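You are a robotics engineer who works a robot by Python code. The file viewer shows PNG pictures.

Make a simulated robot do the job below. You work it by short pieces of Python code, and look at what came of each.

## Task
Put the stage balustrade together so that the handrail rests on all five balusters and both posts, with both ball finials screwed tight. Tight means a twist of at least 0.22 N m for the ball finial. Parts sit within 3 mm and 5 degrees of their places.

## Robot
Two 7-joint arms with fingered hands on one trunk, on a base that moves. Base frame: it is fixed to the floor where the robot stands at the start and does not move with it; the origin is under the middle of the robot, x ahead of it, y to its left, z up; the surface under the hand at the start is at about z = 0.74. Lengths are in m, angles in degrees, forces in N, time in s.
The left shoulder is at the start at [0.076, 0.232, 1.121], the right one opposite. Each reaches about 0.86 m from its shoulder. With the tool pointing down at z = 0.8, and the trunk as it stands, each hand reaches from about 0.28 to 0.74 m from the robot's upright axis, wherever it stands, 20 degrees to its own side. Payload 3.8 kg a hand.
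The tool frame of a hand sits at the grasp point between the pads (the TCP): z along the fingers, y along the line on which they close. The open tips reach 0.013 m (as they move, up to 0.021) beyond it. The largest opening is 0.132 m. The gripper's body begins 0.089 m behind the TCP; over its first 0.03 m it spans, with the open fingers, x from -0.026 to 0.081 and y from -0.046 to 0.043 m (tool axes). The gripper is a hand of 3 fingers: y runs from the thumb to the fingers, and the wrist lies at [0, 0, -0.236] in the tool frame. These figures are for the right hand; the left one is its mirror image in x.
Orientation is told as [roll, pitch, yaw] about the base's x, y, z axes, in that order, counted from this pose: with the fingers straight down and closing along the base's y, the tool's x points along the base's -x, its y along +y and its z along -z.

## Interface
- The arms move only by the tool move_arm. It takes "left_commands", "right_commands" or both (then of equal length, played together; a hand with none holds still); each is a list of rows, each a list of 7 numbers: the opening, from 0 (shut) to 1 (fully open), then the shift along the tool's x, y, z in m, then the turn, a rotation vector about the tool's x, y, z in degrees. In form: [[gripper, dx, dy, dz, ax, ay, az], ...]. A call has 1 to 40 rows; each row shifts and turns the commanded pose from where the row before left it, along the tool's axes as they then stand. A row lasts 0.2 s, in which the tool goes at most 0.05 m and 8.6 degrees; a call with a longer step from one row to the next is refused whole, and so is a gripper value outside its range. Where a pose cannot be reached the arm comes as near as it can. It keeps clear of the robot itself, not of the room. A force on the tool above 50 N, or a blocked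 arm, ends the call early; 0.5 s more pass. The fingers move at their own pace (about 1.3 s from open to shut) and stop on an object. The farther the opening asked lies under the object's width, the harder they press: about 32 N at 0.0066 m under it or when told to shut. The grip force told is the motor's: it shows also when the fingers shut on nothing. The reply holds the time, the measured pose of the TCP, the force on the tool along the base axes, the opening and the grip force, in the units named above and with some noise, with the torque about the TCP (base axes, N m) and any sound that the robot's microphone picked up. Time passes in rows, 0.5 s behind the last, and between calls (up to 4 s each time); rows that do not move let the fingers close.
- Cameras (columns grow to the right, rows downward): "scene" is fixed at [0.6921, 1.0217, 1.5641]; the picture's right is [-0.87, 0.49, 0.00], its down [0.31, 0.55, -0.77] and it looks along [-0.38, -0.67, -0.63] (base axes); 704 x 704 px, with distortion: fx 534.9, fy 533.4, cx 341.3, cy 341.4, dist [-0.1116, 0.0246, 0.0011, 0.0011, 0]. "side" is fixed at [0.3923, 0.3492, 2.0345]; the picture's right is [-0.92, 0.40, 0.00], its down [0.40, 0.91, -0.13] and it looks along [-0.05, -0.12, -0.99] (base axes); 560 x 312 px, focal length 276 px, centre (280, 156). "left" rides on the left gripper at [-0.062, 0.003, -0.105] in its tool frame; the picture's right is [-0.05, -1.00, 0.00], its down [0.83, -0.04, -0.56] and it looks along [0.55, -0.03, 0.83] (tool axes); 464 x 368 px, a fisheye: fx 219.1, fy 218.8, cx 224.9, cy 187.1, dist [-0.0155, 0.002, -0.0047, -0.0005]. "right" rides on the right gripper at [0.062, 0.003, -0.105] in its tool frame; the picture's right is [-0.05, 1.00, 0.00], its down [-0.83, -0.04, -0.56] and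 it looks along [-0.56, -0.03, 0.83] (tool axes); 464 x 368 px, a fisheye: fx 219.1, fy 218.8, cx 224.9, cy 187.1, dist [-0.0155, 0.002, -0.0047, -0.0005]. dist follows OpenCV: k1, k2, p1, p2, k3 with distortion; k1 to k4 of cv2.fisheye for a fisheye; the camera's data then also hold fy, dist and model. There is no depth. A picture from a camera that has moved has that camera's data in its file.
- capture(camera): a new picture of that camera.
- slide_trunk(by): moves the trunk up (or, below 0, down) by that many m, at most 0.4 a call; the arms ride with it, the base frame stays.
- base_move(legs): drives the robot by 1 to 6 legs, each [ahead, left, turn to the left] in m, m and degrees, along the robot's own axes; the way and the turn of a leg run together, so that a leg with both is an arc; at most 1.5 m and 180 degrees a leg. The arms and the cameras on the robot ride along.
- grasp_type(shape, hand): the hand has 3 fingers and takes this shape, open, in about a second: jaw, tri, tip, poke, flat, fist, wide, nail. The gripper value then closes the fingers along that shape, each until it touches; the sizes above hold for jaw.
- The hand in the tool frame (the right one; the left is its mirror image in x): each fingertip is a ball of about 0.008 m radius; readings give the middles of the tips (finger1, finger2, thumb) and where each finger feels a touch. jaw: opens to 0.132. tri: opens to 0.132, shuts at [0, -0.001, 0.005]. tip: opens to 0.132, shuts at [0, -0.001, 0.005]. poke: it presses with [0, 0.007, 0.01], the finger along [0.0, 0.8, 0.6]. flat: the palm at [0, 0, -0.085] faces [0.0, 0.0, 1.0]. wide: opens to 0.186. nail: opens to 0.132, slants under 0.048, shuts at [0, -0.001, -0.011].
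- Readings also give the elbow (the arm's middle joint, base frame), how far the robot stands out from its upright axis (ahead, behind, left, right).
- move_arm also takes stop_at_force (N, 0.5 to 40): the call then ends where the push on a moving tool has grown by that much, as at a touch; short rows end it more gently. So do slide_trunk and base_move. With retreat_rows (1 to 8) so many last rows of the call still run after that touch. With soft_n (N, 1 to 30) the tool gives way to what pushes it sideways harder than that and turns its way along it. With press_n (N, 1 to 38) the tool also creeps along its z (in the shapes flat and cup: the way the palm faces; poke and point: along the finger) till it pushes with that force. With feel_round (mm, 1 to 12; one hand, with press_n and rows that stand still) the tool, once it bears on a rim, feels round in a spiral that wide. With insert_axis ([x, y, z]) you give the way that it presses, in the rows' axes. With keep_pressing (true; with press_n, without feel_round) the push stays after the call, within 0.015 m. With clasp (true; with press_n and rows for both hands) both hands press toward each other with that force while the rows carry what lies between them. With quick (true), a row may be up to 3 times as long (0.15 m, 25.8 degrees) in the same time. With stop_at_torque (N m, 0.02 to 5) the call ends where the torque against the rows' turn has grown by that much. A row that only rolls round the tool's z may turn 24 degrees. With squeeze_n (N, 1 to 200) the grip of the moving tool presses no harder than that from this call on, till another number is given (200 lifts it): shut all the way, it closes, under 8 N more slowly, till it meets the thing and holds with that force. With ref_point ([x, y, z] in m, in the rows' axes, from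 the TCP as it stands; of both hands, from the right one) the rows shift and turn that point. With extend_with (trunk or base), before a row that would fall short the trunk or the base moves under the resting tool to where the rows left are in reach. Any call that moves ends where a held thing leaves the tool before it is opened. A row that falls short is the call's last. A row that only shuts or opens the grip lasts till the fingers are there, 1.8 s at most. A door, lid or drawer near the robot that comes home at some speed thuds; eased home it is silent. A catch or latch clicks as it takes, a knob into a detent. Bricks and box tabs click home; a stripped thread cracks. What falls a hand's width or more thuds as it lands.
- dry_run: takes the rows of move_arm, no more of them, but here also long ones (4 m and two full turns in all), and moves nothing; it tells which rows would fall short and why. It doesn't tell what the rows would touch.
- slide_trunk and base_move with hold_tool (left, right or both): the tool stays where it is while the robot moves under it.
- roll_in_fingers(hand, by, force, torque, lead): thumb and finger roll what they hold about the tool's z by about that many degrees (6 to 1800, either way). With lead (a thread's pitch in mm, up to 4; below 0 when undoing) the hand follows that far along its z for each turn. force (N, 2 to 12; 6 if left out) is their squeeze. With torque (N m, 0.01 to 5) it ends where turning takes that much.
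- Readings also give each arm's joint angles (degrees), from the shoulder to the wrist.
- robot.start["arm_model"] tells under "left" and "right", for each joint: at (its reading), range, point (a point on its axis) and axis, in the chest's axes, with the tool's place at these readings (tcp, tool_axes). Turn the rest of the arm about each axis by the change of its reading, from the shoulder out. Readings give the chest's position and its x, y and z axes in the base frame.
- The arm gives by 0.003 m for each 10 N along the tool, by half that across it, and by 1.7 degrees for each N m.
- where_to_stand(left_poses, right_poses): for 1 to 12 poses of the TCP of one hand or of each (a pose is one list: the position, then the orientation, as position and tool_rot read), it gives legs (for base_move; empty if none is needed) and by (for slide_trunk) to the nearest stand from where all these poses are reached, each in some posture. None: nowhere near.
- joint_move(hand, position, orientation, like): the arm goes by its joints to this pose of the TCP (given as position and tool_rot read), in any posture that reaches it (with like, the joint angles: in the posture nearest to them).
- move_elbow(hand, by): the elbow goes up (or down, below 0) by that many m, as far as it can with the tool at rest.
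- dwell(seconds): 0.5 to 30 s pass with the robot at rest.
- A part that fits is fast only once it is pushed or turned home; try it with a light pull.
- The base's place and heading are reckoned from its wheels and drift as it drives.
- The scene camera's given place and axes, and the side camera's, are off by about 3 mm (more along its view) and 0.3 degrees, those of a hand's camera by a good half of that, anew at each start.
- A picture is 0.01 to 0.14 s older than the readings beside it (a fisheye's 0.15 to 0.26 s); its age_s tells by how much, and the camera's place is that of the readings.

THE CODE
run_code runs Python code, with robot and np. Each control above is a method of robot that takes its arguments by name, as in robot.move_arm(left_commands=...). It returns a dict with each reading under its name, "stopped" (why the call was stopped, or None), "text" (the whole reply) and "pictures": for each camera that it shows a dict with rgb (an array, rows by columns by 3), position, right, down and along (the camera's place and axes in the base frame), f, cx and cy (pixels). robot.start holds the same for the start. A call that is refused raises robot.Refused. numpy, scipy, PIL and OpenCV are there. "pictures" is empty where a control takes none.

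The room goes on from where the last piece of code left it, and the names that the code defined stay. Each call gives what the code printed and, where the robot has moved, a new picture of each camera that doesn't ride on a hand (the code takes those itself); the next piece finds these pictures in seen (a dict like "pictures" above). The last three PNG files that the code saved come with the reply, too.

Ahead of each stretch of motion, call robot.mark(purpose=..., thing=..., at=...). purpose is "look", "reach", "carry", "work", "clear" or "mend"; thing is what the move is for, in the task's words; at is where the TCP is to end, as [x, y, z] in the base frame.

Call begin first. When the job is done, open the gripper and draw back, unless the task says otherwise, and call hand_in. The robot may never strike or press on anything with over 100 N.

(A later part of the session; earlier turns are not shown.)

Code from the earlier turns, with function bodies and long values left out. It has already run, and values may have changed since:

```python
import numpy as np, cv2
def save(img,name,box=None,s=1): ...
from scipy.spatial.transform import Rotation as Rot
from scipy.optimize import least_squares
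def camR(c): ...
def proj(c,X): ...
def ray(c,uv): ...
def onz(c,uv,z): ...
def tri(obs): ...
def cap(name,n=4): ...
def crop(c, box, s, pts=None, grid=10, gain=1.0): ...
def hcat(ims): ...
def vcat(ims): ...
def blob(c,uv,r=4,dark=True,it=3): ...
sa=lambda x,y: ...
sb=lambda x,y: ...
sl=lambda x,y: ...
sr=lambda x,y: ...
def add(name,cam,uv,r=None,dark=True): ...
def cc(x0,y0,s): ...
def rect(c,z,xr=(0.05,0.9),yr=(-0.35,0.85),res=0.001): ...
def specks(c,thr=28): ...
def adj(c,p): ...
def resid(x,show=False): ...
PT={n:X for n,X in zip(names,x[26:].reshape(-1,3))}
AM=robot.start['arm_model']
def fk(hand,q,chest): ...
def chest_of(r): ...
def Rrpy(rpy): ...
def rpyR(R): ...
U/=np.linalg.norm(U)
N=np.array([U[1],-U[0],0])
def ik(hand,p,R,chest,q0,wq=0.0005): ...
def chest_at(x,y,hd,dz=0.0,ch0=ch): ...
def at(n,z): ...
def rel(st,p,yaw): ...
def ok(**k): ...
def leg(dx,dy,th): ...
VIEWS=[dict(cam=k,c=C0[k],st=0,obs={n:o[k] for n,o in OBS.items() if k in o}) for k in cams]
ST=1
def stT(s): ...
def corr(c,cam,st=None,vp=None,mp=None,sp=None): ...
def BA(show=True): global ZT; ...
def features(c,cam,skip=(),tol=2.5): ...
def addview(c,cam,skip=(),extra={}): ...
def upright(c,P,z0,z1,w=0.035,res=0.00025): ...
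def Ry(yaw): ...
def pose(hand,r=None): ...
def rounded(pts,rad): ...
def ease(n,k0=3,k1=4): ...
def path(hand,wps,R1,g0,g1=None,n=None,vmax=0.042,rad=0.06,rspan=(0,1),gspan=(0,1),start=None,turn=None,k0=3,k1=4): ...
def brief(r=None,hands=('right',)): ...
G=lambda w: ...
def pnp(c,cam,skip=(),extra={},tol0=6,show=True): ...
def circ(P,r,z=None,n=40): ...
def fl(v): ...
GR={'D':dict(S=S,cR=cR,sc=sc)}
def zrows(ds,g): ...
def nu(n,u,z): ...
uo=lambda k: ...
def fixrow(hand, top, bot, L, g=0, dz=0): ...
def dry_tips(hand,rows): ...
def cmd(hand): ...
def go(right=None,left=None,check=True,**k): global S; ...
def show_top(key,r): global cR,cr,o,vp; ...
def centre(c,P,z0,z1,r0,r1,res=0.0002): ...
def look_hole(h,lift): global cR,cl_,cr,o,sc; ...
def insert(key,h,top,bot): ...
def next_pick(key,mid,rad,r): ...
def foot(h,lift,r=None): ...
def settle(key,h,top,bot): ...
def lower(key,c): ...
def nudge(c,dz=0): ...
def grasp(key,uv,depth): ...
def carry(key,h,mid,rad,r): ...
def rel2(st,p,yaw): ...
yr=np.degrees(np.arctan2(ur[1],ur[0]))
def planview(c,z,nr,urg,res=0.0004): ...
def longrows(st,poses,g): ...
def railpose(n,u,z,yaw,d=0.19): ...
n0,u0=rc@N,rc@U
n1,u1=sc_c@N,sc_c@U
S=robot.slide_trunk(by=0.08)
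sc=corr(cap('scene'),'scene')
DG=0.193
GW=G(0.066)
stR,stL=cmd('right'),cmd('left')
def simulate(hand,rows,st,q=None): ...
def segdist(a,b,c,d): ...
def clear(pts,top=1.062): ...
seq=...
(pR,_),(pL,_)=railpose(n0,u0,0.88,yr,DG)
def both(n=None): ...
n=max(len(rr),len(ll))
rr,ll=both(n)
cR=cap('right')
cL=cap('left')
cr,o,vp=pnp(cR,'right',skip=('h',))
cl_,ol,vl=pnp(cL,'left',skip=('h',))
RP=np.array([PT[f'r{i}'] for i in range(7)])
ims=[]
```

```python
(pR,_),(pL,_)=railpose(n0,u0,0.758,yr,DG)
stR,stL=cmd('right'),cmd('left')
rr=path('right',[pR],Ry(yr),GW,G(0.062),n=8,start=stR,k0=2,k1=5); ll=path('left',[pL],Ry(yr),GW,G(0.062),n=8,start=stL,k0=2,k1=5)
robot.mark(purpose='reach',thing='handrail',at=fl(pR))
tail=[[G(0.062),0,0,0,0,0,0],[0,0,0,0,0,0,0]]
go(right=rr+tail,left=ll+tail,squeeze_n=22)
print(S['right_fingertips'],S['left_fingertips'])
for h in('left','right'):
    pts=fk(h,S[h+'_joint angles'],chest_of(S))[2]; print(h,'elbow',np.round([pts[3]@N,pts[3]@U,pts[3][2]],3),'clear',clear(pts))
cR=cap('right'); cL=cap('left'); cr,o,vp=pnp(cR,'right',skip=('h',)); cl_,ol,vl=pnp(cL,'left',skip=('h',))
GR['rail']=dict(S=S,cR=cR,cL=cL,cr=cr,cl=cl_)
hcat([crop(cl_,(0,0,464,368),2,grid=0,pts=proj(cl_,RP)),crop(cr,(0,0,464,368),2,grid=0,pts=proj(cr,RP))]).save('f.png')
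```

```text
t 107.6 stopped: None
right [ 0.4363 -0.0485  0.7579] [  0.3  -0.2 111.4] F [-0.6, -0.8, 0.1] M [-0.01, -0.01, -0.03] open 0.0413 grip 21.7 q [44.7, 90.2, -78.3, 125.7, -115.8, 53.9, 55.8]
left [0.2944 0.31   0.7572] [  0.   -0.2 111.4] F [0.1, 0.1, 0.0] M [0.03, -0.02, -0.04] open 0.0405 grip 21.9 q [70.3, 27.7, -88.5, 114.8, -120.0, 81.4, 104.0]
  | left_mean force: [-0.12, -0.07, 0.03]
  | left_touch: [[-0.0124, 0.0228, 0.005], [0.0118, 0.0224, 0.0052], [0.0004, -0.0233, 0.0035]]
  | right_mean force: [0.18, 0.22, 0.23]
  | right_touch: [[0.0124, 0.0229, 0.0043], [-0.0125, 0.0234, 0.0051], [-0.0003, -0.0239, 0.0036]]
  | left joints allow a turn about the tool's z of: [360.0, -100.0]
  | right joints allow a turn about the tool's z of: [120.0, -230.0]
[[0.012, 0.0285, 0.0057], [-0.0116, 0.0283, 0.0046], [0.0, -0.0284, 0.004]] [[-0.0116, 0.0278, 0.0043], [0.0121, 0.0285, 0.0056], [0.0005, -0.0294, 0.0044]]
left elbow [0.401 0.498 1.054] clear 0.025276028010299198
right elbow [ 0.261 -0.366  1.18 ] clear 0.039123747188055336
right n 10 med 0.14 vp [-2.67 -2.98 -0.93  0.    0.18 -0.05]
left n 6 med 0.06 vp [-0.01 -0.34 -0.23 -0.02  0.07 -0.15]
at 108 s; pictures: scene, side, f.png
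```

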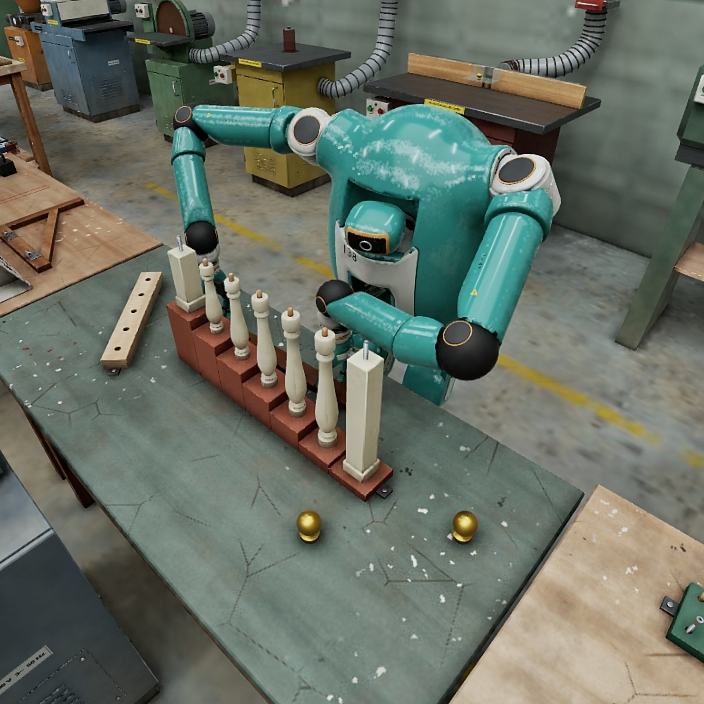

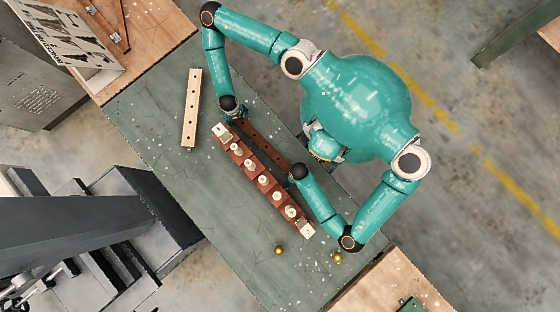

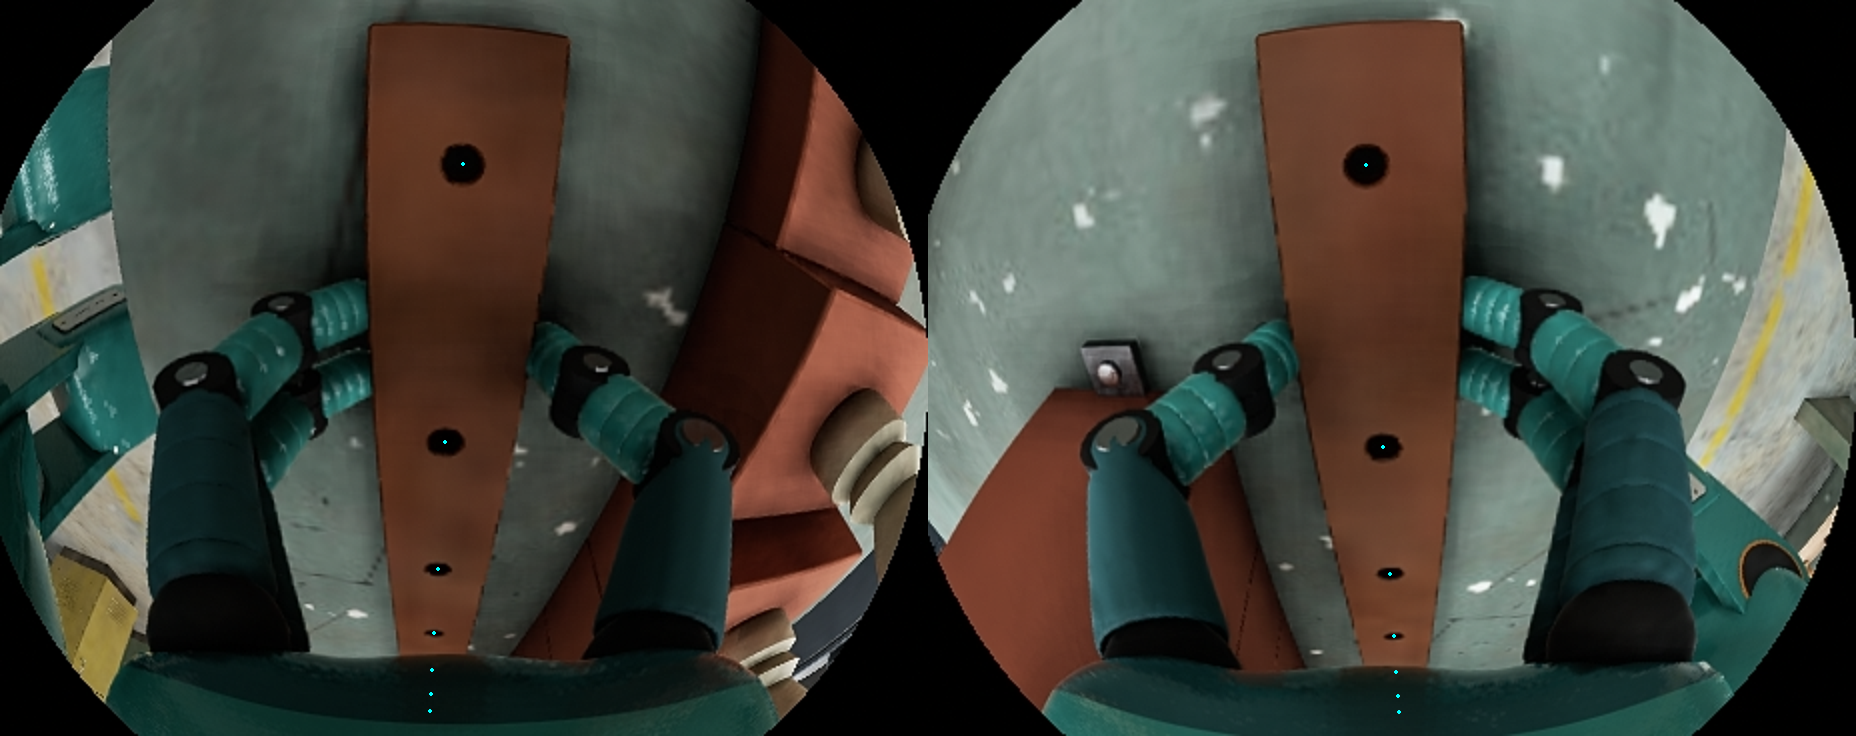

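```python
def rigid(cs,Rs,g,sts=None,c0=None):
    sts=sts or (cmd('right'),cmd('left')); out=[]
    for p0,R0 in sts:
        out.append(longrows((p0,R0),[(c+R@(p0-c0),R@R0) for c,R in zip(cs,Rs)],g))
    return out
Rz=lambda a:Rot.from_euler('z',a,degrees=True).as_matrix()
c0=nu(n0,u0,0.758)
P=rounded([c0,c0+[0,0,0.04],nu(0.394,u0,0.90),nu(0.398,u0,1.103),nu(n1,u1,1.103),nu(n1,u1,1.087)],[0.02,0.06,0.045,0.014])
s=np.r_[0,np.cumsum(np.linalg.norm(np.diff(P,axis=0),axis=1))]; e=ease(24,5,8)
cs=np.stack([np.interp(e*s[-1],s,P[:,i]) for i in range(3)],1)
yU=np.degrees(np.arctan2(*(PT['s6s']-PT['s0s'])[[1,0]])); print(yU,np.degrees(np.arctan2(*(PT['h5']-PT['h1'])[[1,0]])))
Rs=[Rz((yU-yr)*np.clip((c[2]-0.78)/0.2,0,1)) for c in cs]
rr,ll=rigid(cs,Rs,0,c0=c0)
robot.mark(purpose='carry',thing='handrail',at=fl(nu(n1,u1-DG,1.048)))
go(right=rr+zrows([0,0,0],0),left=ll+zrows([0,0,0],0))
def look_rail():
    global cR,cL,cr,cl_,sc
    cR=cap('right'); cL=cap('left'); sc=corr(cap('scene'),'scene')
    cr,o,vp=pnp(cR,'right',skip=('h','r')); cl_,ol,vl=pnp(cL,'left',skip=('h','r'))
    hcat([crop(cl_,(160,0,300,260),4,pts=proj(cl_,[at('s6s',1.062)])),crop(cr,(150,0,290,260),4,pts=proj(cr,[at('s0s',1.062)]))]).save('f.png')
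    crop(sc,(150,190,410,400),6,grid=20).save('g.png')
look_rail()
```

```text
107.53366054420528 107.54617766287409
t 113.1 stopped: None
right [0.4904 0.097  1.0872] [  0.    0.  107.5] F [-0.4, 1.0, -1.8] M [-0.04, 0.03, -0.01] open 0.0409 grip 22.2 q [84.2, 80.1, -50.9, 119.3, -72.5, 101.8, 65.9]
left [0.3734 0.465  1.087 ] [-1.000e-01  0.000e+00  1.077e+02] F [-0.2, -1.2, -1.7] M [0.03, -0.01, -0.02] open 0.0405 grip 21.9 q [97.2, 57.1, -61.0, 109.8, -75.2, 100.6, 71.9]
  | left_mean force: [0.03, -1.33, -1.75]
  | left_touch: [[-0.0116, 0.0235, 0.0045], [0.0122, 0.0233, 0.0054], [0.0003, -0.0222, 0.0043]]
  | right_mean force: [-0.88, 0.85, -1.73]
  | right_touch: [[0.0124, 0.0236, 0.0053], [-0.0118, 0.0227, 0.0049], [-0.0005, -0.0234, 0.0039]]
  | left joints allow a turn about the tool's z of: [240.0, -100.0]
  | right joints allow a turn about the tool's z of: [110.0, -240.0]
right n 24 med 0.08 vp [ 0.17 -2.59 -0.49 -0.07 -0.06  0.1 ]
left n 20 med 0.12 vp [ 0.46 -0.19 -0.52 -0.04 -0.1  -0.16]
at 113 s; pictures: scene, side, f.png, g.png
```

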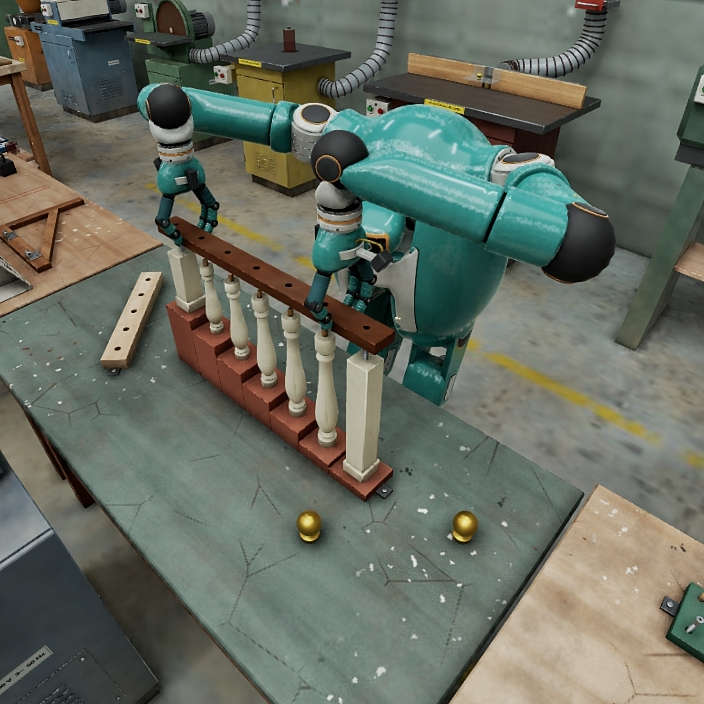

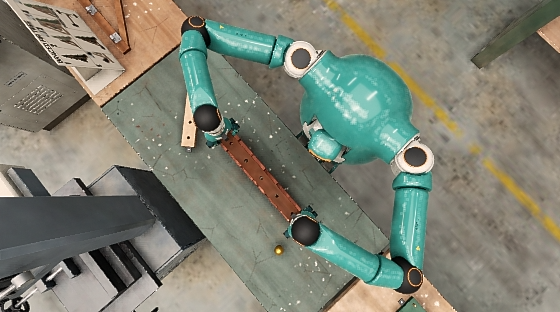

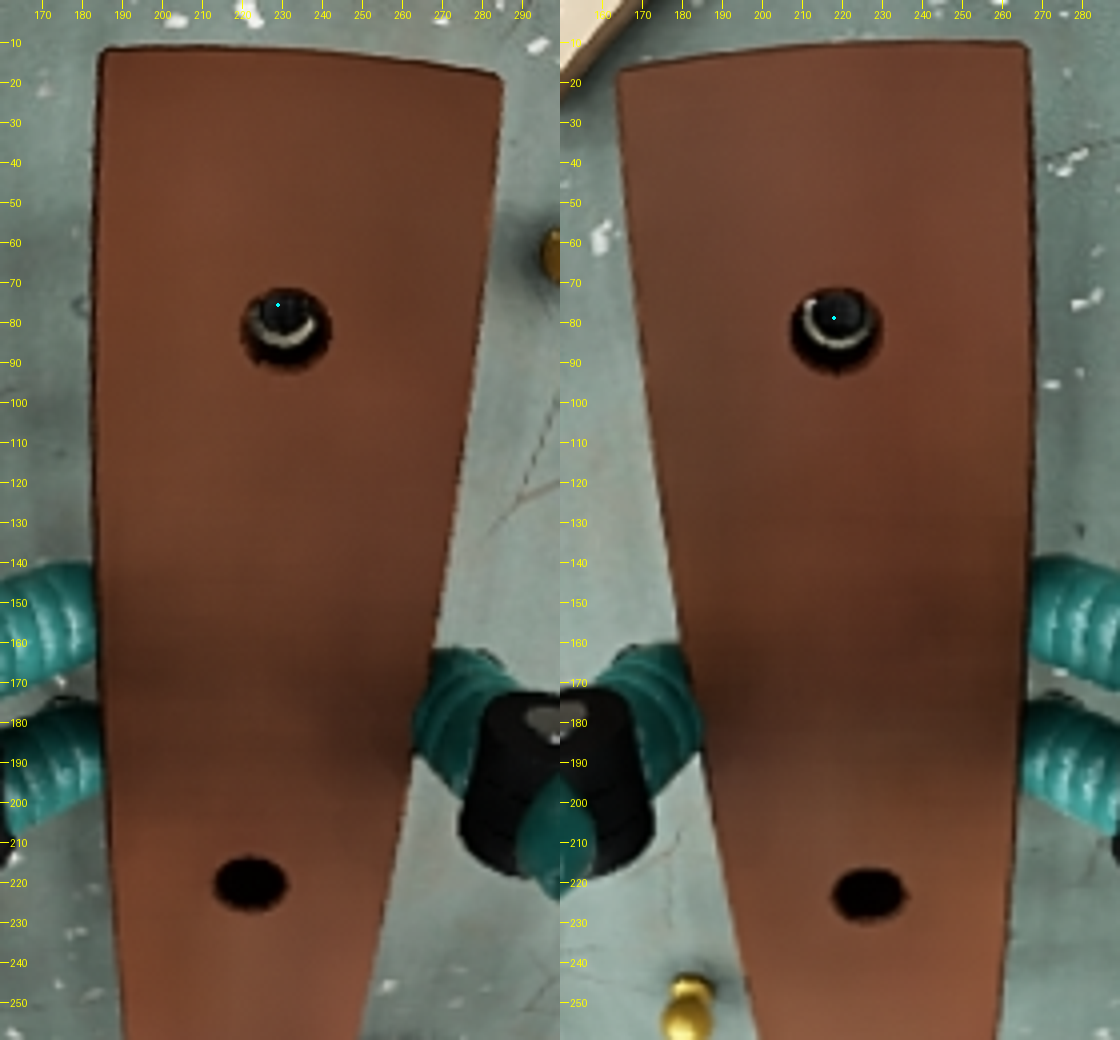

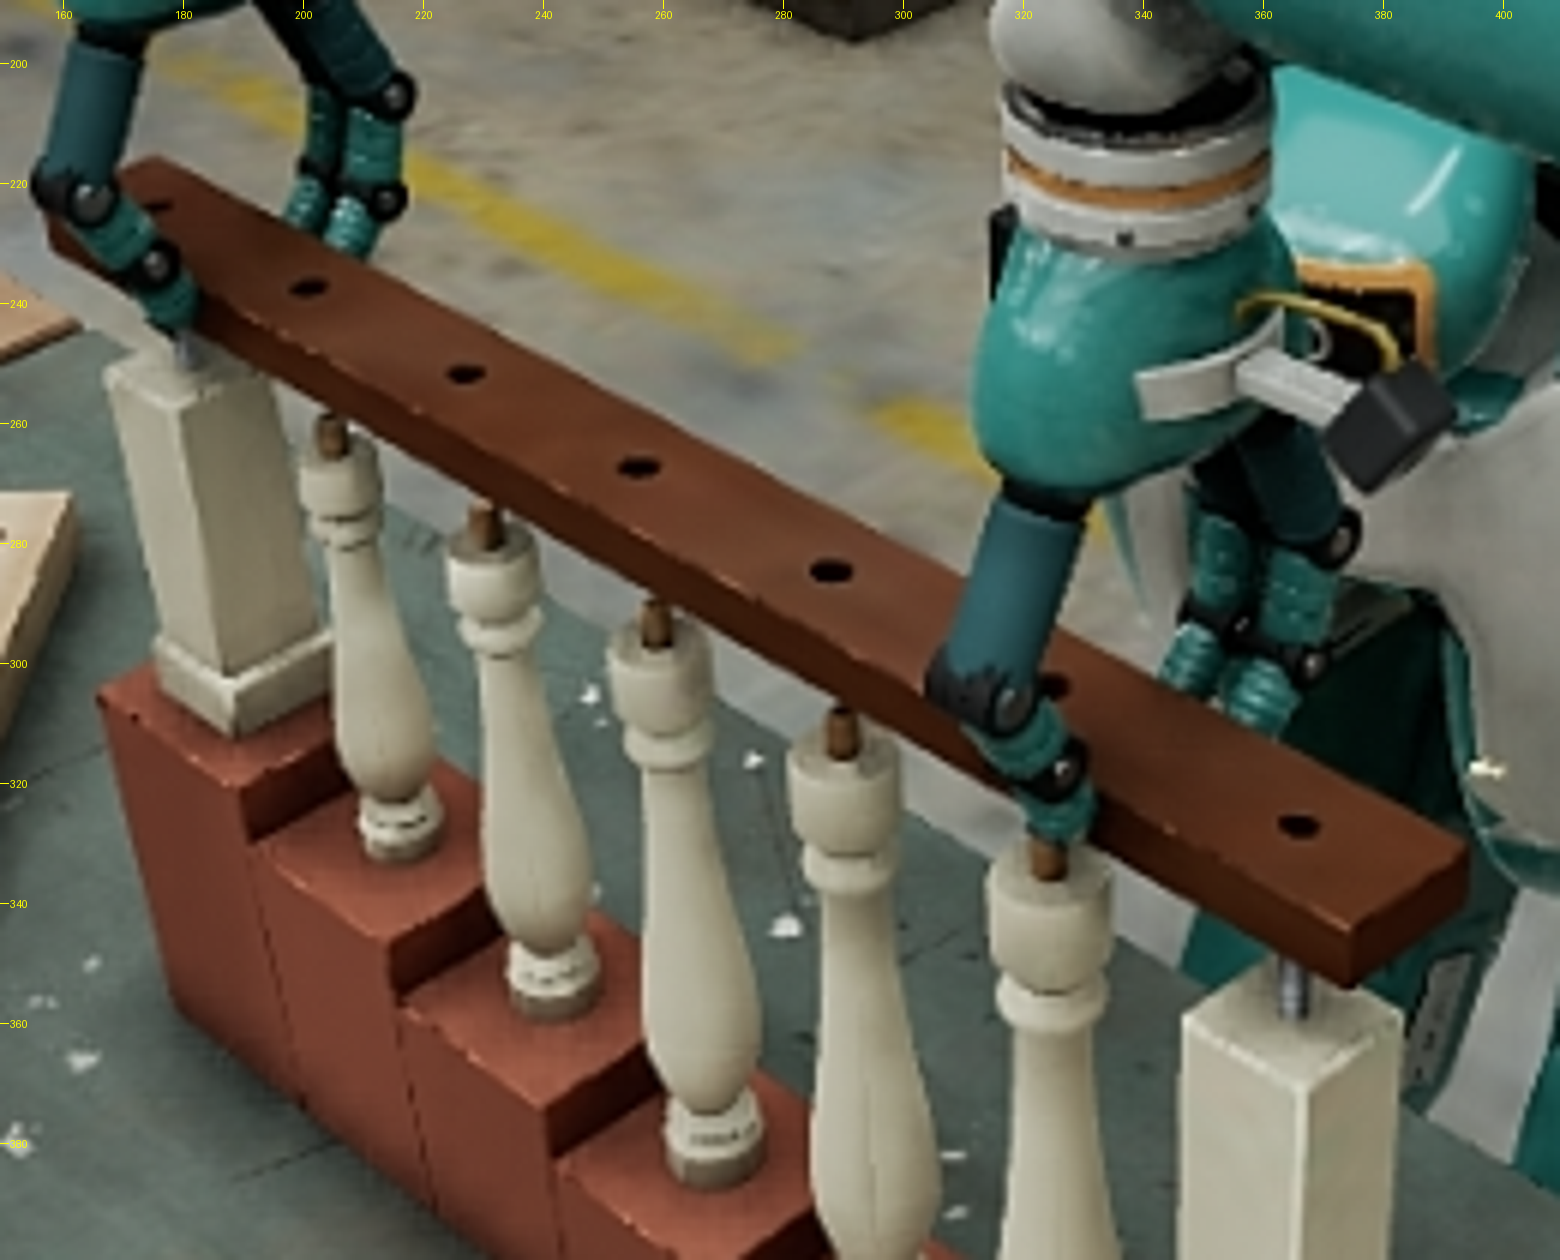

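```python
ims=[]
for c,uv,sk in((cl_,(230.8,81.3),'s6s'),(cr,(218.4,82),'s0s')):
    b=blob(c,uv,15); Xt=onz(c,uv,1.0895); print(b,Xt.round(4),PT[sk].round(4),c['position'].round(4))
    pts=np.vstack([circ(Xt,0.005,1.0895,24),circ(Xt,0.005,1.0695,24),circ(Xt,0.004,1.060,12),[np.r_[Xt[:2],1.061]]])
    x0,y0=round(uv[0])-16,round(uv[1])-17
    ims.append(vcat([crop(c,(x0,y0,x0+32,y0+32),18,grid=5,gain=2.2),crop(c,(x0,y0,x0+32,y0+32),18,grid=5,gain=2.2,pts=proj(c,pts))]))
sd=cap('side',8)
hcat(ims+[crop(sd,(235,150,300,225),10,gain=1.5)]).save('f.png')
```

```text
[231.54930074  82.03438416] [0.3579 0.5145 1.0895] [0.3574 0.5148 1.0303] [0.3517 0.524  1.1935]
[218.40802106  82.58631799] [0.5041 0.0465 1.0895] [0.5048 0.048  1.0305] [0.5043 0.0351 1.1898]
at 113 s; pictures: f.png
```

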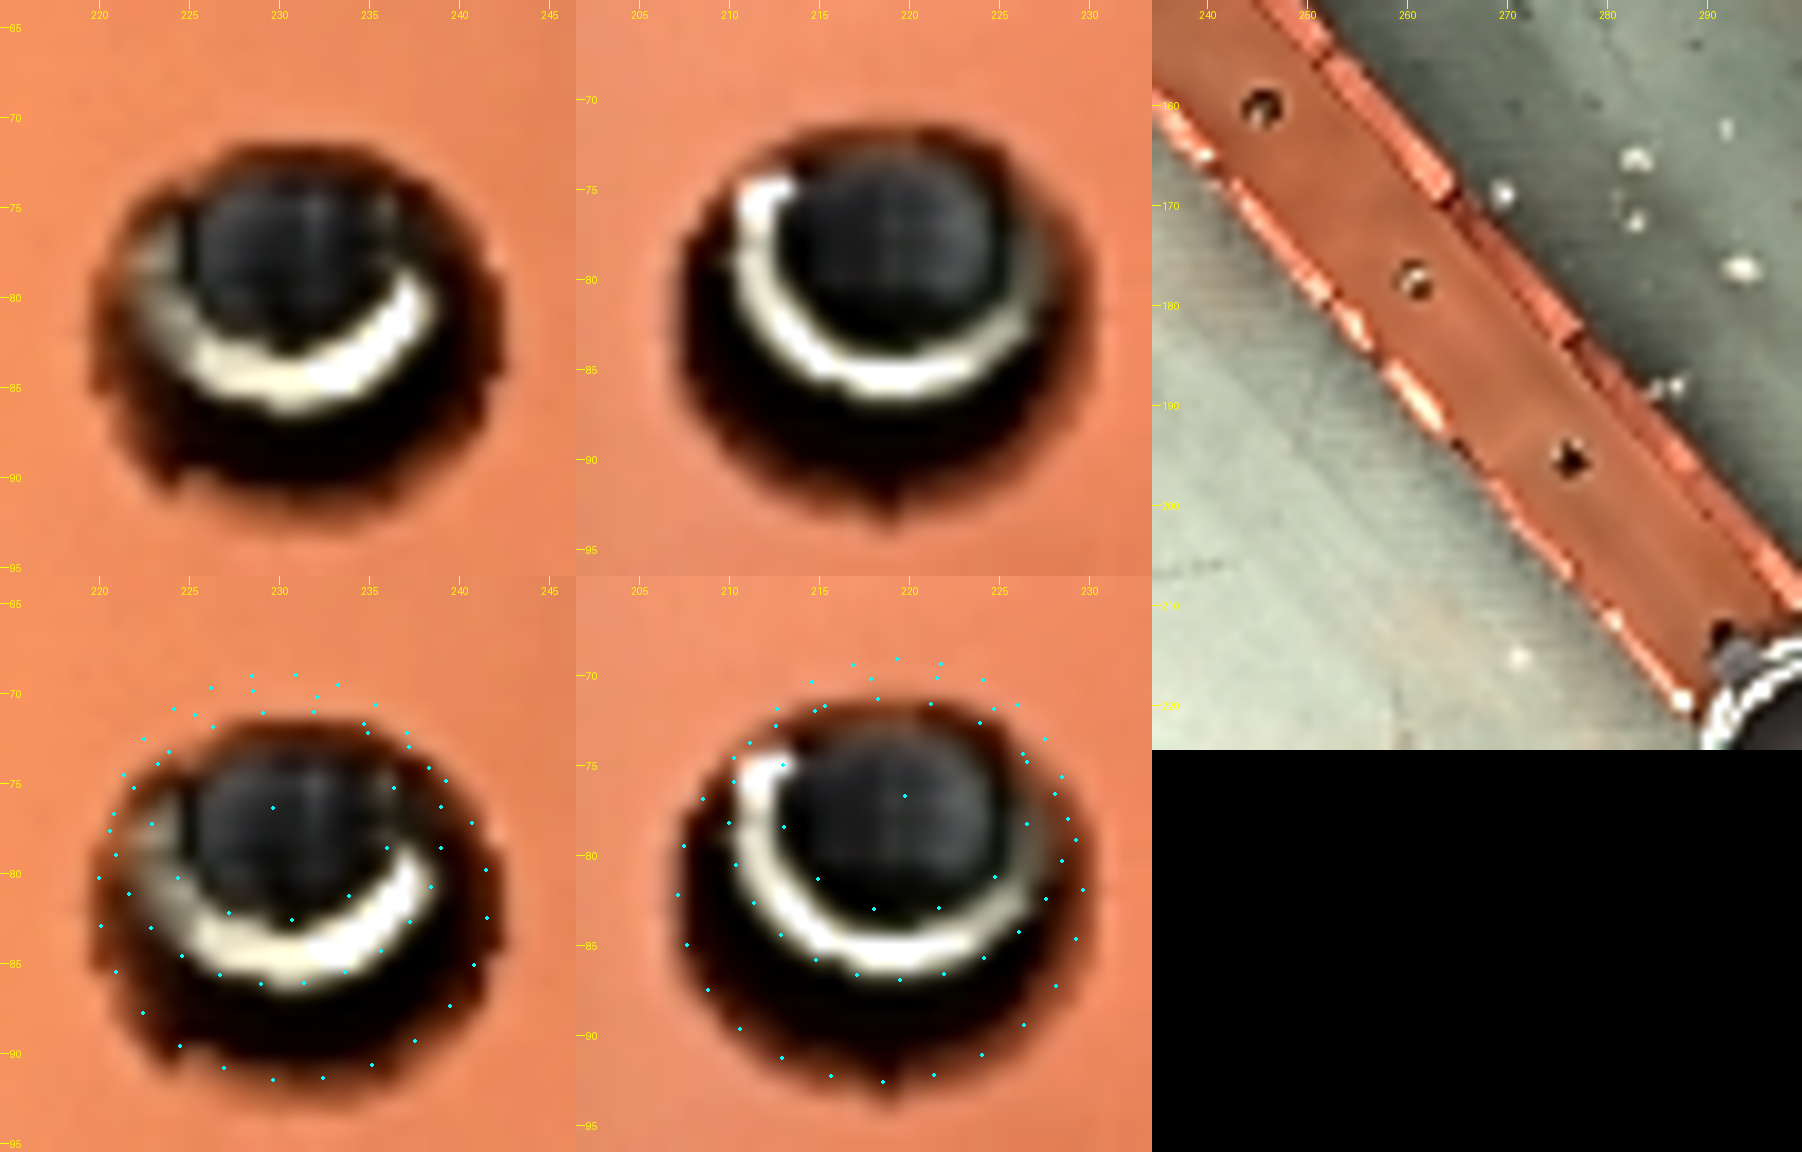

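```python
robot.mark(purpose='carry',thing='handrail',at=fl(nu(n1,u1-DG,1.048)))
ds=[0.001,0.002,0.003,0.003,0.003,0.004,0.004,0.003,0.003,0.003,0.003,0.003,0.003,0.002,0.002,0.0015]
go(right=zrows(ds,0),left=zrows(ds,0),stop_at_force=5,check=False)
look_rail()
```

```text
t 116.9 stopped: stopped in row 16 (right hand): the force on the tool changed by as much as was asked; the commanded pose now lies on the row's line, as far along as the tool got
right [0.4896 0.095  1.0475] [1.000e-01 0.000e+00 1.075e+02] F [-0.2, -0.6, 1.4] M [-0.04, 0.02, 0.01] open 0.0407 grip 22.2 q [79.9, 80.0, -53.7, 121.5, -76.9, 97.0, 65.8]
left [0.3736 0.4649 1.048 ] [  0.    0.  107.7] F [-0.8, 0.7, 1.2] M [0.01, 0.04, 0.0] open 0.0405 grip 21.7 q [92.8, 56.4, -63.2, 111.8, -79.5, 97.2, 72.1]
  | left_touch: [[-0.0124, 0.0231, 0.0052], [0.0123, 0.0232, 0.0054], [0.0002, -0.0232, 0.0041]]
  | right_touch: [[0.0118, 0.0224, 0.0045], [-0.0126, 0.0223, 0.0043], [-0.0001, -0.0236, 0.0039]]
  | left joints allow a turn about the tool's z of: [240.0, -100.0]
  | right joints allow a turn about the tool's z of: [100.0, -240.0]
  | stopped in row 16 (right hand): the force on the tool changed by as much as was asked; the commanded pose now lies on the row's line, as far along as the tool got
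right n 20 med 0.08 vp [-0.22 -3.43 -0.53 -0.12 -0.11  0.05]
left n 17 med 0.11 vp [ 0.98  0.95  1.51 -0.04 -0.08 -0.11]
at 117 s; pictures: scene, side, f.png, g.png
```

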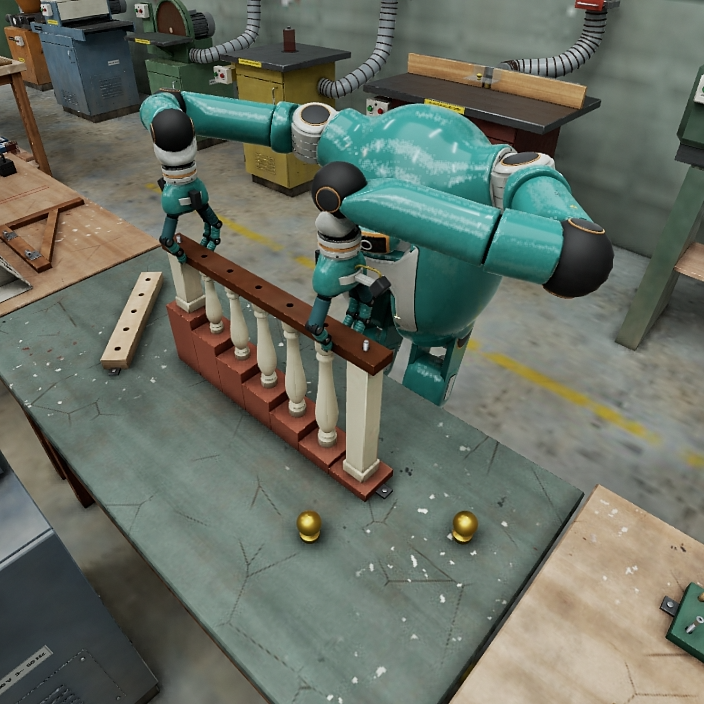

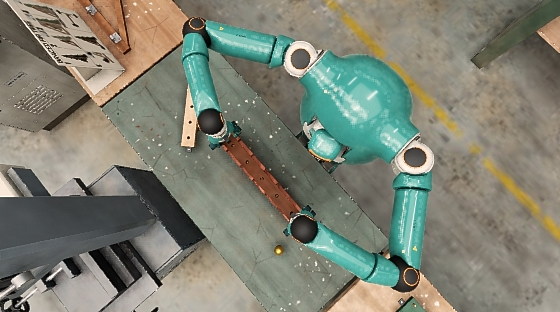

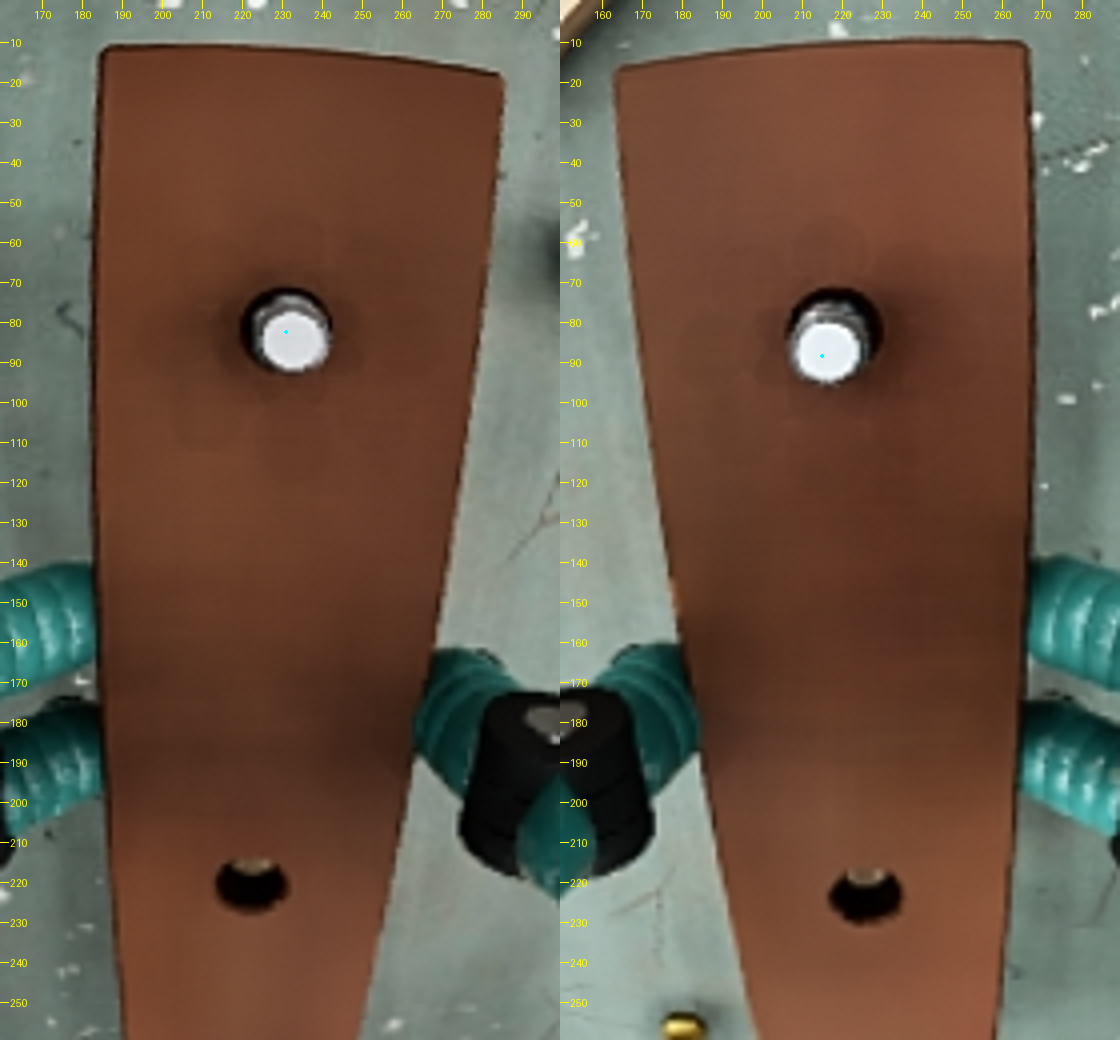

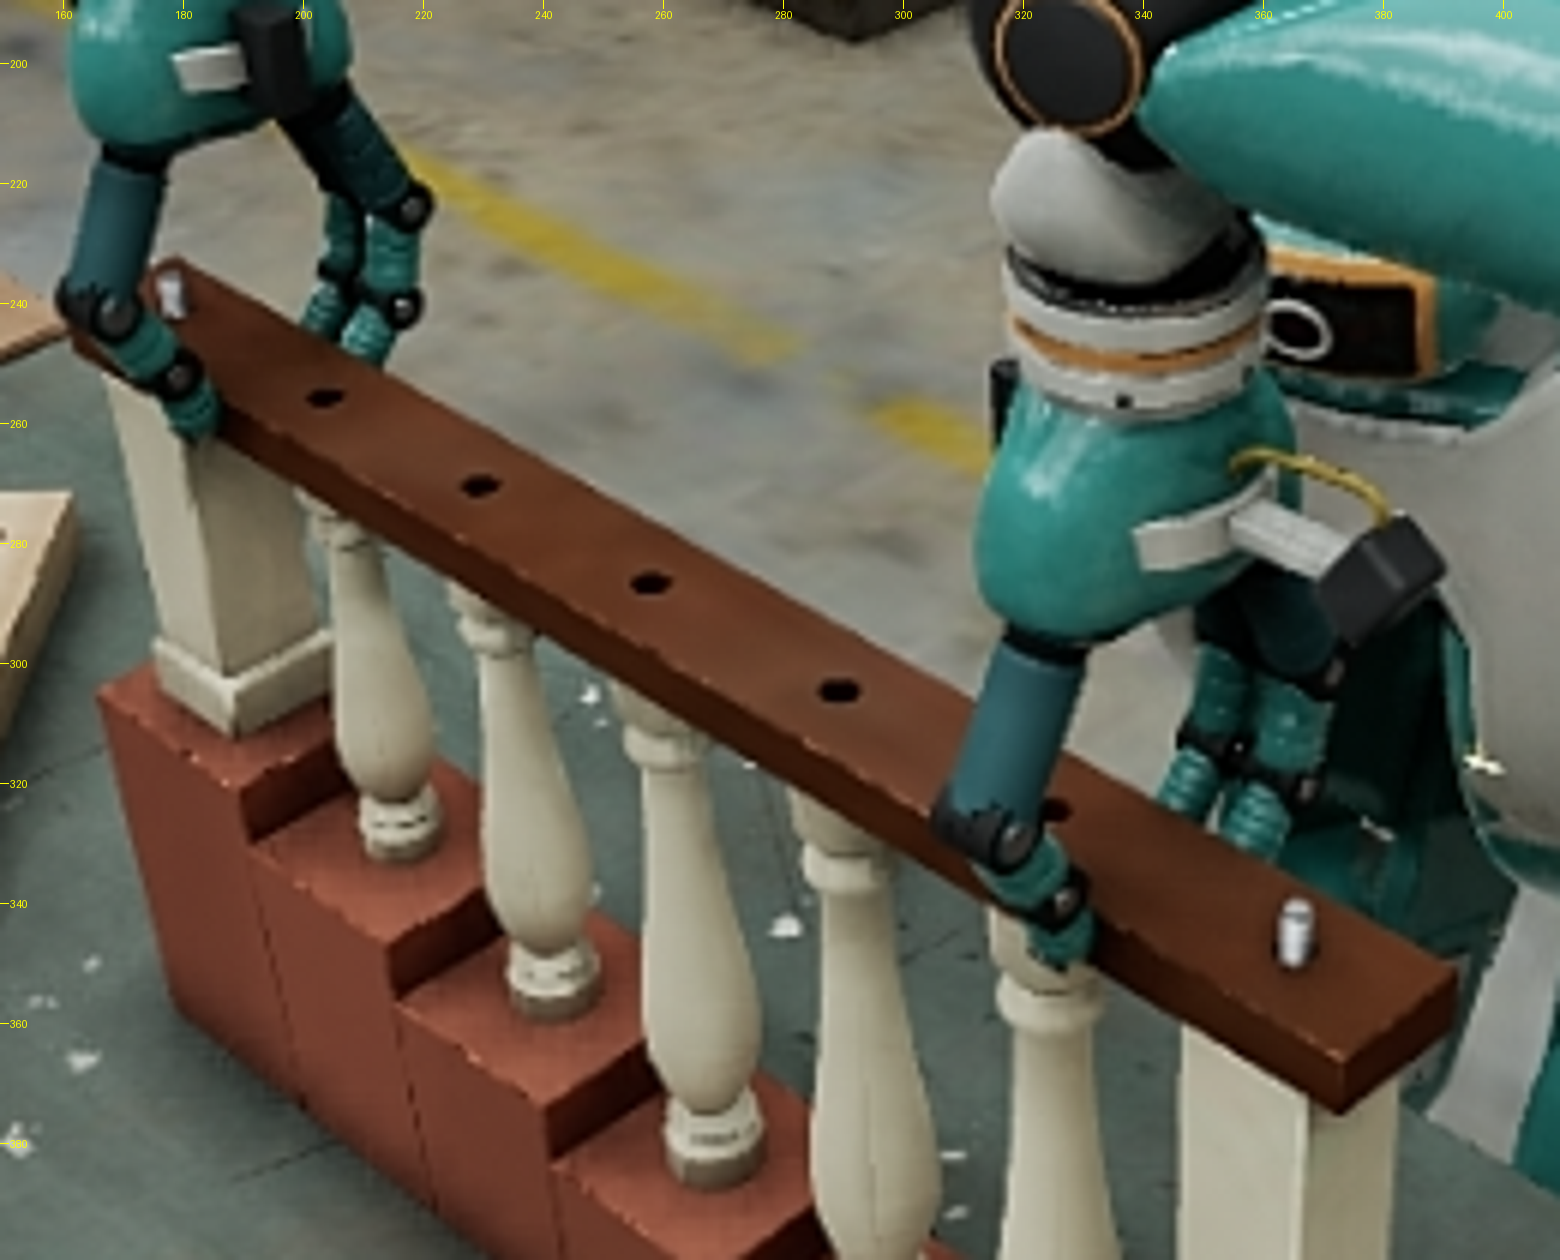

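```python
for i,uv in zip((1,2,3,4),[(203.7,255.7),(229.5,270.5),(258,286.7),(289.3,304.6)]):
    b=blob(sc,uv,5); d=ray(sc,b); P=PT[f'h{i}']; t=((P-sc['position'])[:2]@d[:2])/(d[:2]@d[:2]); X=sc['position']+t*d
    print('rail hole',i,'z',X[2].round(4),'side',((X-P)[:2]*1000).round(1))
def clear2(pts,fin=False):
    t=np.linspace(0,1,40); out=[]
    for a,b,r in((pts[5],pts[3],np.interp(t,[0,0.15,0.5,1],[0.038,0.034,0.043,0.048])),(pts[3],pts[1],np.full(40,0.05))):
        A=a+(b-a)*t[:,None]; q=np.c_[A@N,A@U,A[:,2]]
        bx=lambda lo,hi:np.linalg.norm(np.maximum(0,np.maximum(np.array(lo)-q,q-np.array(hi))),axis=1)
        d=np.minimum(bx((0.473,-0.142,0.74),(0.519,0.419,1.05)),bx((0.492,0.379,1.05),(0.5,0.387,1.062)))
        if fin: d=np.minimum(d,np.linalg.norm(q-[0.496,0.383,1.089],axis=1)-0.021)
        out.append((d-r).min())
    return round(min(out),3)
stL=cmd('left'); stR=cmd('right')
YF=195
F1=PT['f1']; print(F1,F1@N,F1@U)
ll=path('left',[stL[0]+[0,0,0.065],at('f1',1.11)+0.01*U,at('f1',0.783)],Ry(YF),G(0.062),G(0.066),rad=[0.04,0.07],start=stL,rspan=(0.1,0.6))
for p,q,pts,e in simulate('left',ll,stL)[2::2]: print(p.round(3),q.round(0),np.round([pts[3]@N,pts[3]@U,pts[3][2]],3),clear2(pts),round(e,4))
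print(robot.dry_run(left_commands=ll)['text'])
for z in (1.09,1.125): print(ok(left_poses=[[*at('s0s',z),0,0,60.]]))
```

```text
rail hole 1 z 1.0496 side [ 0. -0.]
rail hole 2 z 1.0499 side [-0.2  0.1]
rail hole 3 z 1.05 side [-0.1  0. ]
rail hole 4 z 1.0502 side [ 0.1 -0. ]
[0.49744904 0.57816706 0.77925833] 0.6485964069684717 0.40131708281081924
[0.374 0.467 1.089] [ 97.  57. -61. 109. -75. 101.  71.] [0.378 0.599 1.262] 0.207 0.0
[0.401 0.493 1.112] [ 99.  57. -62. 100. -75. 103.  76.] [0.377 0.595 1.274] 0.223 0.0
[0.434 0.527 1.112] [100.  56. -64.  90. -78. 103.  83.] [0.381 0.589 1.274] 0.223 0.0
[0.468 0.561 1.106] [100.  53. -67.  79. -80. 103.  89.] [0.39  0.577 1.272] 0.219 0.0
[0.491 0.583 1.073] [ 98.  51. -69.  72. -83.  99.  99.] [0.398 0.569 1.256] 0.199 0.0
[0.495 0.585 1.025] [ 94.  50. -71.  73. -85.  95. 115.] [0.4   0.572 1.234] 0.168 0.0
[0.496 0.584 0.977] [ 90.  49. -72.  74. -87.  90. 127.] [0.4   0.574 1.212] 0.134 0.0
[0.496 0.582 0.929] [ 86.  48. -74.  74. -90.  86. 127.] [0.402 0.573 1.188] 0.099 0.0
[0.497 0.581 0.881] [ 83.  45. -76.  72. -92.  81. 127.] [0.403 0.568 1.164] 0.064 0.0
[0.497 0.58  0.833] [ 79.  42. -77.  69. -94.  77. 126.] [0.403 0.56  1.139] 0.033 0.0
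[0.497 0.579 0.796] [ 77.  40. -78.  65. -96.  74. 125.] [0.403 0.55  1.118] 0.015 0.0
[0.497 0.578 0.783] [ 76.  39. -79.  64. -96.  73. 124.] [0.403 0.546 1.111] 0.01 0.0
every row is in reach
left fingertips at the last pose, as now bent (base frame): [[0.494, 0.548, 0.777], [0.517, 0.554, 0.777], [0.491, 0.606, 0.778]]
[[0.075, -0.15, 0.0]] 0.0
[[0.075, -0.15, 0.0]] 0.0
at 117 s; pictures: scene, side
```

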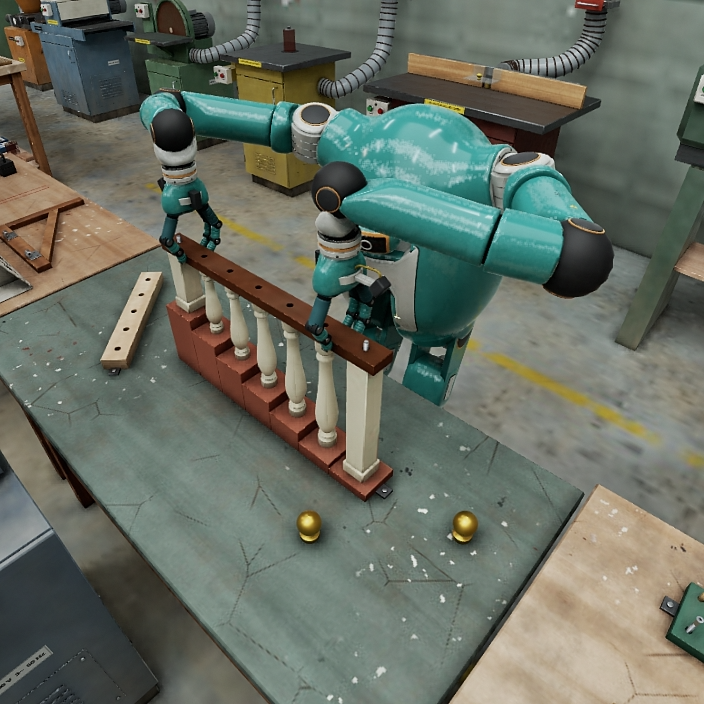

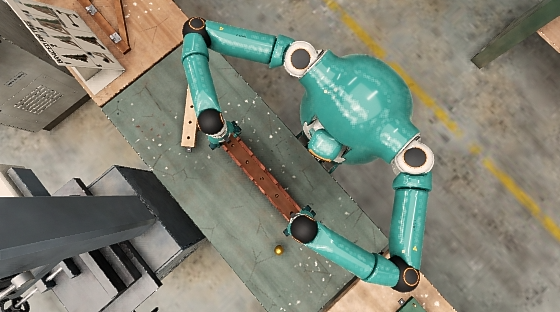

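```python
def ik_elbow(hand,p,R,q0,ez):
    chs=chest_of(S); lo,hi=np.array(AM[hand]['range']).T
    def f(q):
        pp,RR,pts=fk(hand,q,chs); return np.r_[(pp-p)*100,Rot.from_matrix(RR@R.T).as_rotvec()*20,(pts[3][2]-ez)*20]
    return least_squares(f,q0,bounds=(lo,hi)).x
sim=simulate('left',ll,stL); q=sim[-1][1]
for ez in (1.11,1.14,1.17,1.20,1.23):
    q=ik_elbow('left',at('f1',0.783),Ry(YF),q,ez); pts=fk('left',q,chest_of(S))[2]; print(ez,q.round(0),np.round([pts[3]@N,pts[3]@U,pts[3][2]],3),clear2(pts))
i=[k for k,s_ in enumerate(sim) if s_[0][2]<0.875][0]; p,q,pts,e=sim[i]; print(p,pts[3])
for up in (0.06,0.09,0.12):
    q2=ik_elbow('left',p,Ry(YF),q,pts[3][2]+up); r=simulate('left',zrows([(p[2]-0.783)/3]*3,0),(p,Ry(YF)),q2)[-1]; print(up,q2.round(0),r[2][3].round(3),clear2(r[2]))
```

```text
1.11 [ 75.  39. -78.  64. -97.  73. 124.] [0.403 0.546 1.11 ] 0.01
1.14 [ 82.  39. -92.  64. -86.  66. 124.] [0.413 0.54  1.14 ] 0.014
1.17 [  89.   38. -106.   64.  -74.   58.  123.] [0.422 0.526 1.17 ] 0.018
1.2 [  97.   34. -123.   63.  -57.   50.  118.] [0.431 0.5   1.2  ] 0.023
1.23 [ 106.   25. -147.   63.  -26.   40.  104.] [0.44  0.448 1.229] 0.03
[0.496764   0.58033384 0.8573104 ] [0.21410704 0.65957254 1.15119752]
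0.06 [  95.   44. -102.   71.  -75.   65.  125.] [0.24  0.633 1.163] 0.018
0.09 [ 102.   42. -116.   71.  -63.   58.  122.] [0.253 0.618 1.189] 0.022
0.12 [ 110.   36. -133.   70.  -45.   49.  114.] [0.27  0.591 1.214] 0.026
at 117 s; pictures: none, as the robot has not moved
```

```python
S_keep=S
for dn,du in ((0,0.08),(0,0.12),(0.02,0.12),(0,0.16)):
    sh=dn*N+du*U; S=dict(S_keep); S['chest position']=list(np.array(S_keep['chest position'])+sh)
    p1=stL[0]+[0,0,0.06]
    q=simulate('left',zrows([-0.03,-0.03],0),(stL[0]+sh,stL[1]))[-1][1]
    l2=path('left',[at('f1',1.11),at('f1',0.783)],Ry(YF),G(0.062),G(0.066),rad=[0.09],start=(p1+sh,stL[1]),rspan=(0,0.6))
    r=simulate('left',l2,(p1+sh,stL[1]),q); print(dn,du,r[-1][1].round(0),min(clear2(x[2]) for x in r),np.linalg.norm(r[-1][2][5]-r[-1][2][1]).round(3))
S=S_keep
```

```text
0 0.08 [ 79.  29. -80.  60. -97.  73. 131.] 0.024 0.566
0 0.12 [ 81.  24. -82.  57. -96.  73. 133.] 0.028 0.574
0.02 0.12 [ 80.  27. -82.  65. -97.  73. 138.] 0.038 0.556
0 0.16 [ 83.  18. -83.  51. -95.  73. 134.] 0.03 0.585
at 117 s; pictures: none, as the robot has not moved
```

```python
GOp=G(0.064)
robot.mark(purpose='clear',thing='handrail',at=fl(stL[0]+[0,0,0.06]))
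go(right=[[GOp,0,0,0,0,0,0]],left=[[GOp,0,0,0,0,0,0]],check=False)
stL=cmd('left'); stR=cmd('right')
ll=path('left',[stL[0]+[0,0,0.07],at('f1',1.115)+0.01*U,at('f1',0.86)],Ry(YF),GOp,G(0.064),rad=[0.04,0.07],start=stL,rspan=(0.12,0.65))
rr=path('right',[stR[0]+[0,0,0.065],nu(0.43,-0.22,1.11)],stR[1],GOp,GOp,rad=[0.04],start=stR,n=10)
rr=rr+zrows([0]*(len(ll)-len(rr)),GOp)
robot.mark(purpose='reach',thing='ball finial',at=fl(at('f1',0.784)))
go(right=rr,left=ll); e0=S['left_elbow']
S=robot.move_elbow(hand='left',by=0.10); brief(hands=('left',)); print(e0,S['left_elbow'])
stL=cmd('left')
print('clear now',clear2(fk('left',S['left_joint angles'],chest_of(S))[2]),'at grasp',clear2(simulate('left',zrows([0.025]*3,0),stL)[-1][2]))
cL=cap('left'); cl_,ol,vl=pnp(cL,'left',skip=('h','r'))
def sphere_pts(c,X,r,n=36):
    d=X-c['position']; D=np.linalg.norm(d); d/=D; a=np.cross(d,[0.3,0.2,1]); a/=np.linalg.norm(a); b=np.cross(d,a); t=np.linspace(0,2*np.pi,n,endpoint=False)
    return X-d*r*r/D+r*np.sqrt(1-(r/D)**2)*(np.cos(t)[:,None]*a+np.sin(t)[:,None]*b)
uv=proj(cl_,PT['f1'])[0]
hcat([crop(cl_,(0,0,464,368),2,grid=0),crop(cl_,(uv[0]-45,uv[1]-50,uv[0]+45,uv[1]+40),8,pts=proj(cl_,sphere_pts(cl_,PT['f1'],0.0205)))]).save('f.png')
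```

```text
t 118.1 stopped: None
right [0.4896 0.095  1.0474] [  0.    0.  107.5] F [0.2, -0.1, -0.6] M [0.01, 0.03, 0.02] open 0.0632 grip 0.1 q [79.9, 80.1, -53.7, 121.7, -76.9, 97.0, 65.9]
left [0.3736 0.4649 1.0479] [-1.000e-01  0.000e+00  1.077e+02] F [0.5, -0.4, -0.2] M [0.0, 0.04, 0.0] open 0.0632 grip 0.1 q [92.8, 56.5, -63.2, 111.9, -79.5, 97.1, 72.2]
  | left_mean force: [-0.24, 0.1, 0.6]
  | right_mean force: [-0.19, -0.24, 0.62]
  | left joints allow a turn about the tool's z of: [240.0, -100.0]
  | right joints allow a turn about the tool's z of: [100.0, -240.0]
t 123.1 stopped: None
right [ 0.4754 -0.0803  1.1101] [  0.    0.  107.5] F [0.1, -0.1, 0.1] M [0.0, 0.01, 0.01] open 0.0633 grip 0.0 q [71.7, 116.4, -49.1, 121.2, -63.0, 93.5, 33.1]
left [0.4959 0.577  0.8596] [ 1.000e-01 -1.000e-01 -1.649e+02] F [0.6, -0.6, -0.2] M [0.01, -0.03, 0.0] open 0.0633 grip 0.0 q [82.7, 44.0, -79.7, 70.3, -90.6, 77.4, 126.3]
  | left joints allow a turn about the tool's z of: [290.0, -40.0]
  | right joints allow a turn about the tool's z of: [140.0, -200.0]
t 124.8 stopped: None
left [0.4958 0.5773 0.8599] [ 1.000e-01 -1.000e-01 -1.649e+02] F [-1.0, -0.5, -0.3] M [0.0, 0.0, -0.03] open 0.0633 grip 0.1 q [105.3, 39.7, -122.8, 70.2, -55.9, 54.5, 118.9]
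[0.2176, 0.6582, 1.1601] [0.2469, 0.6171, 1.2537]
clear now 0.075 at grasp 0.024
left n 11 med 0.03 vp [-0.06 -0.84 -0.87 -0.2  -0.04 -0.  ]
at 125 s; pictures: scene, side, f.png
```

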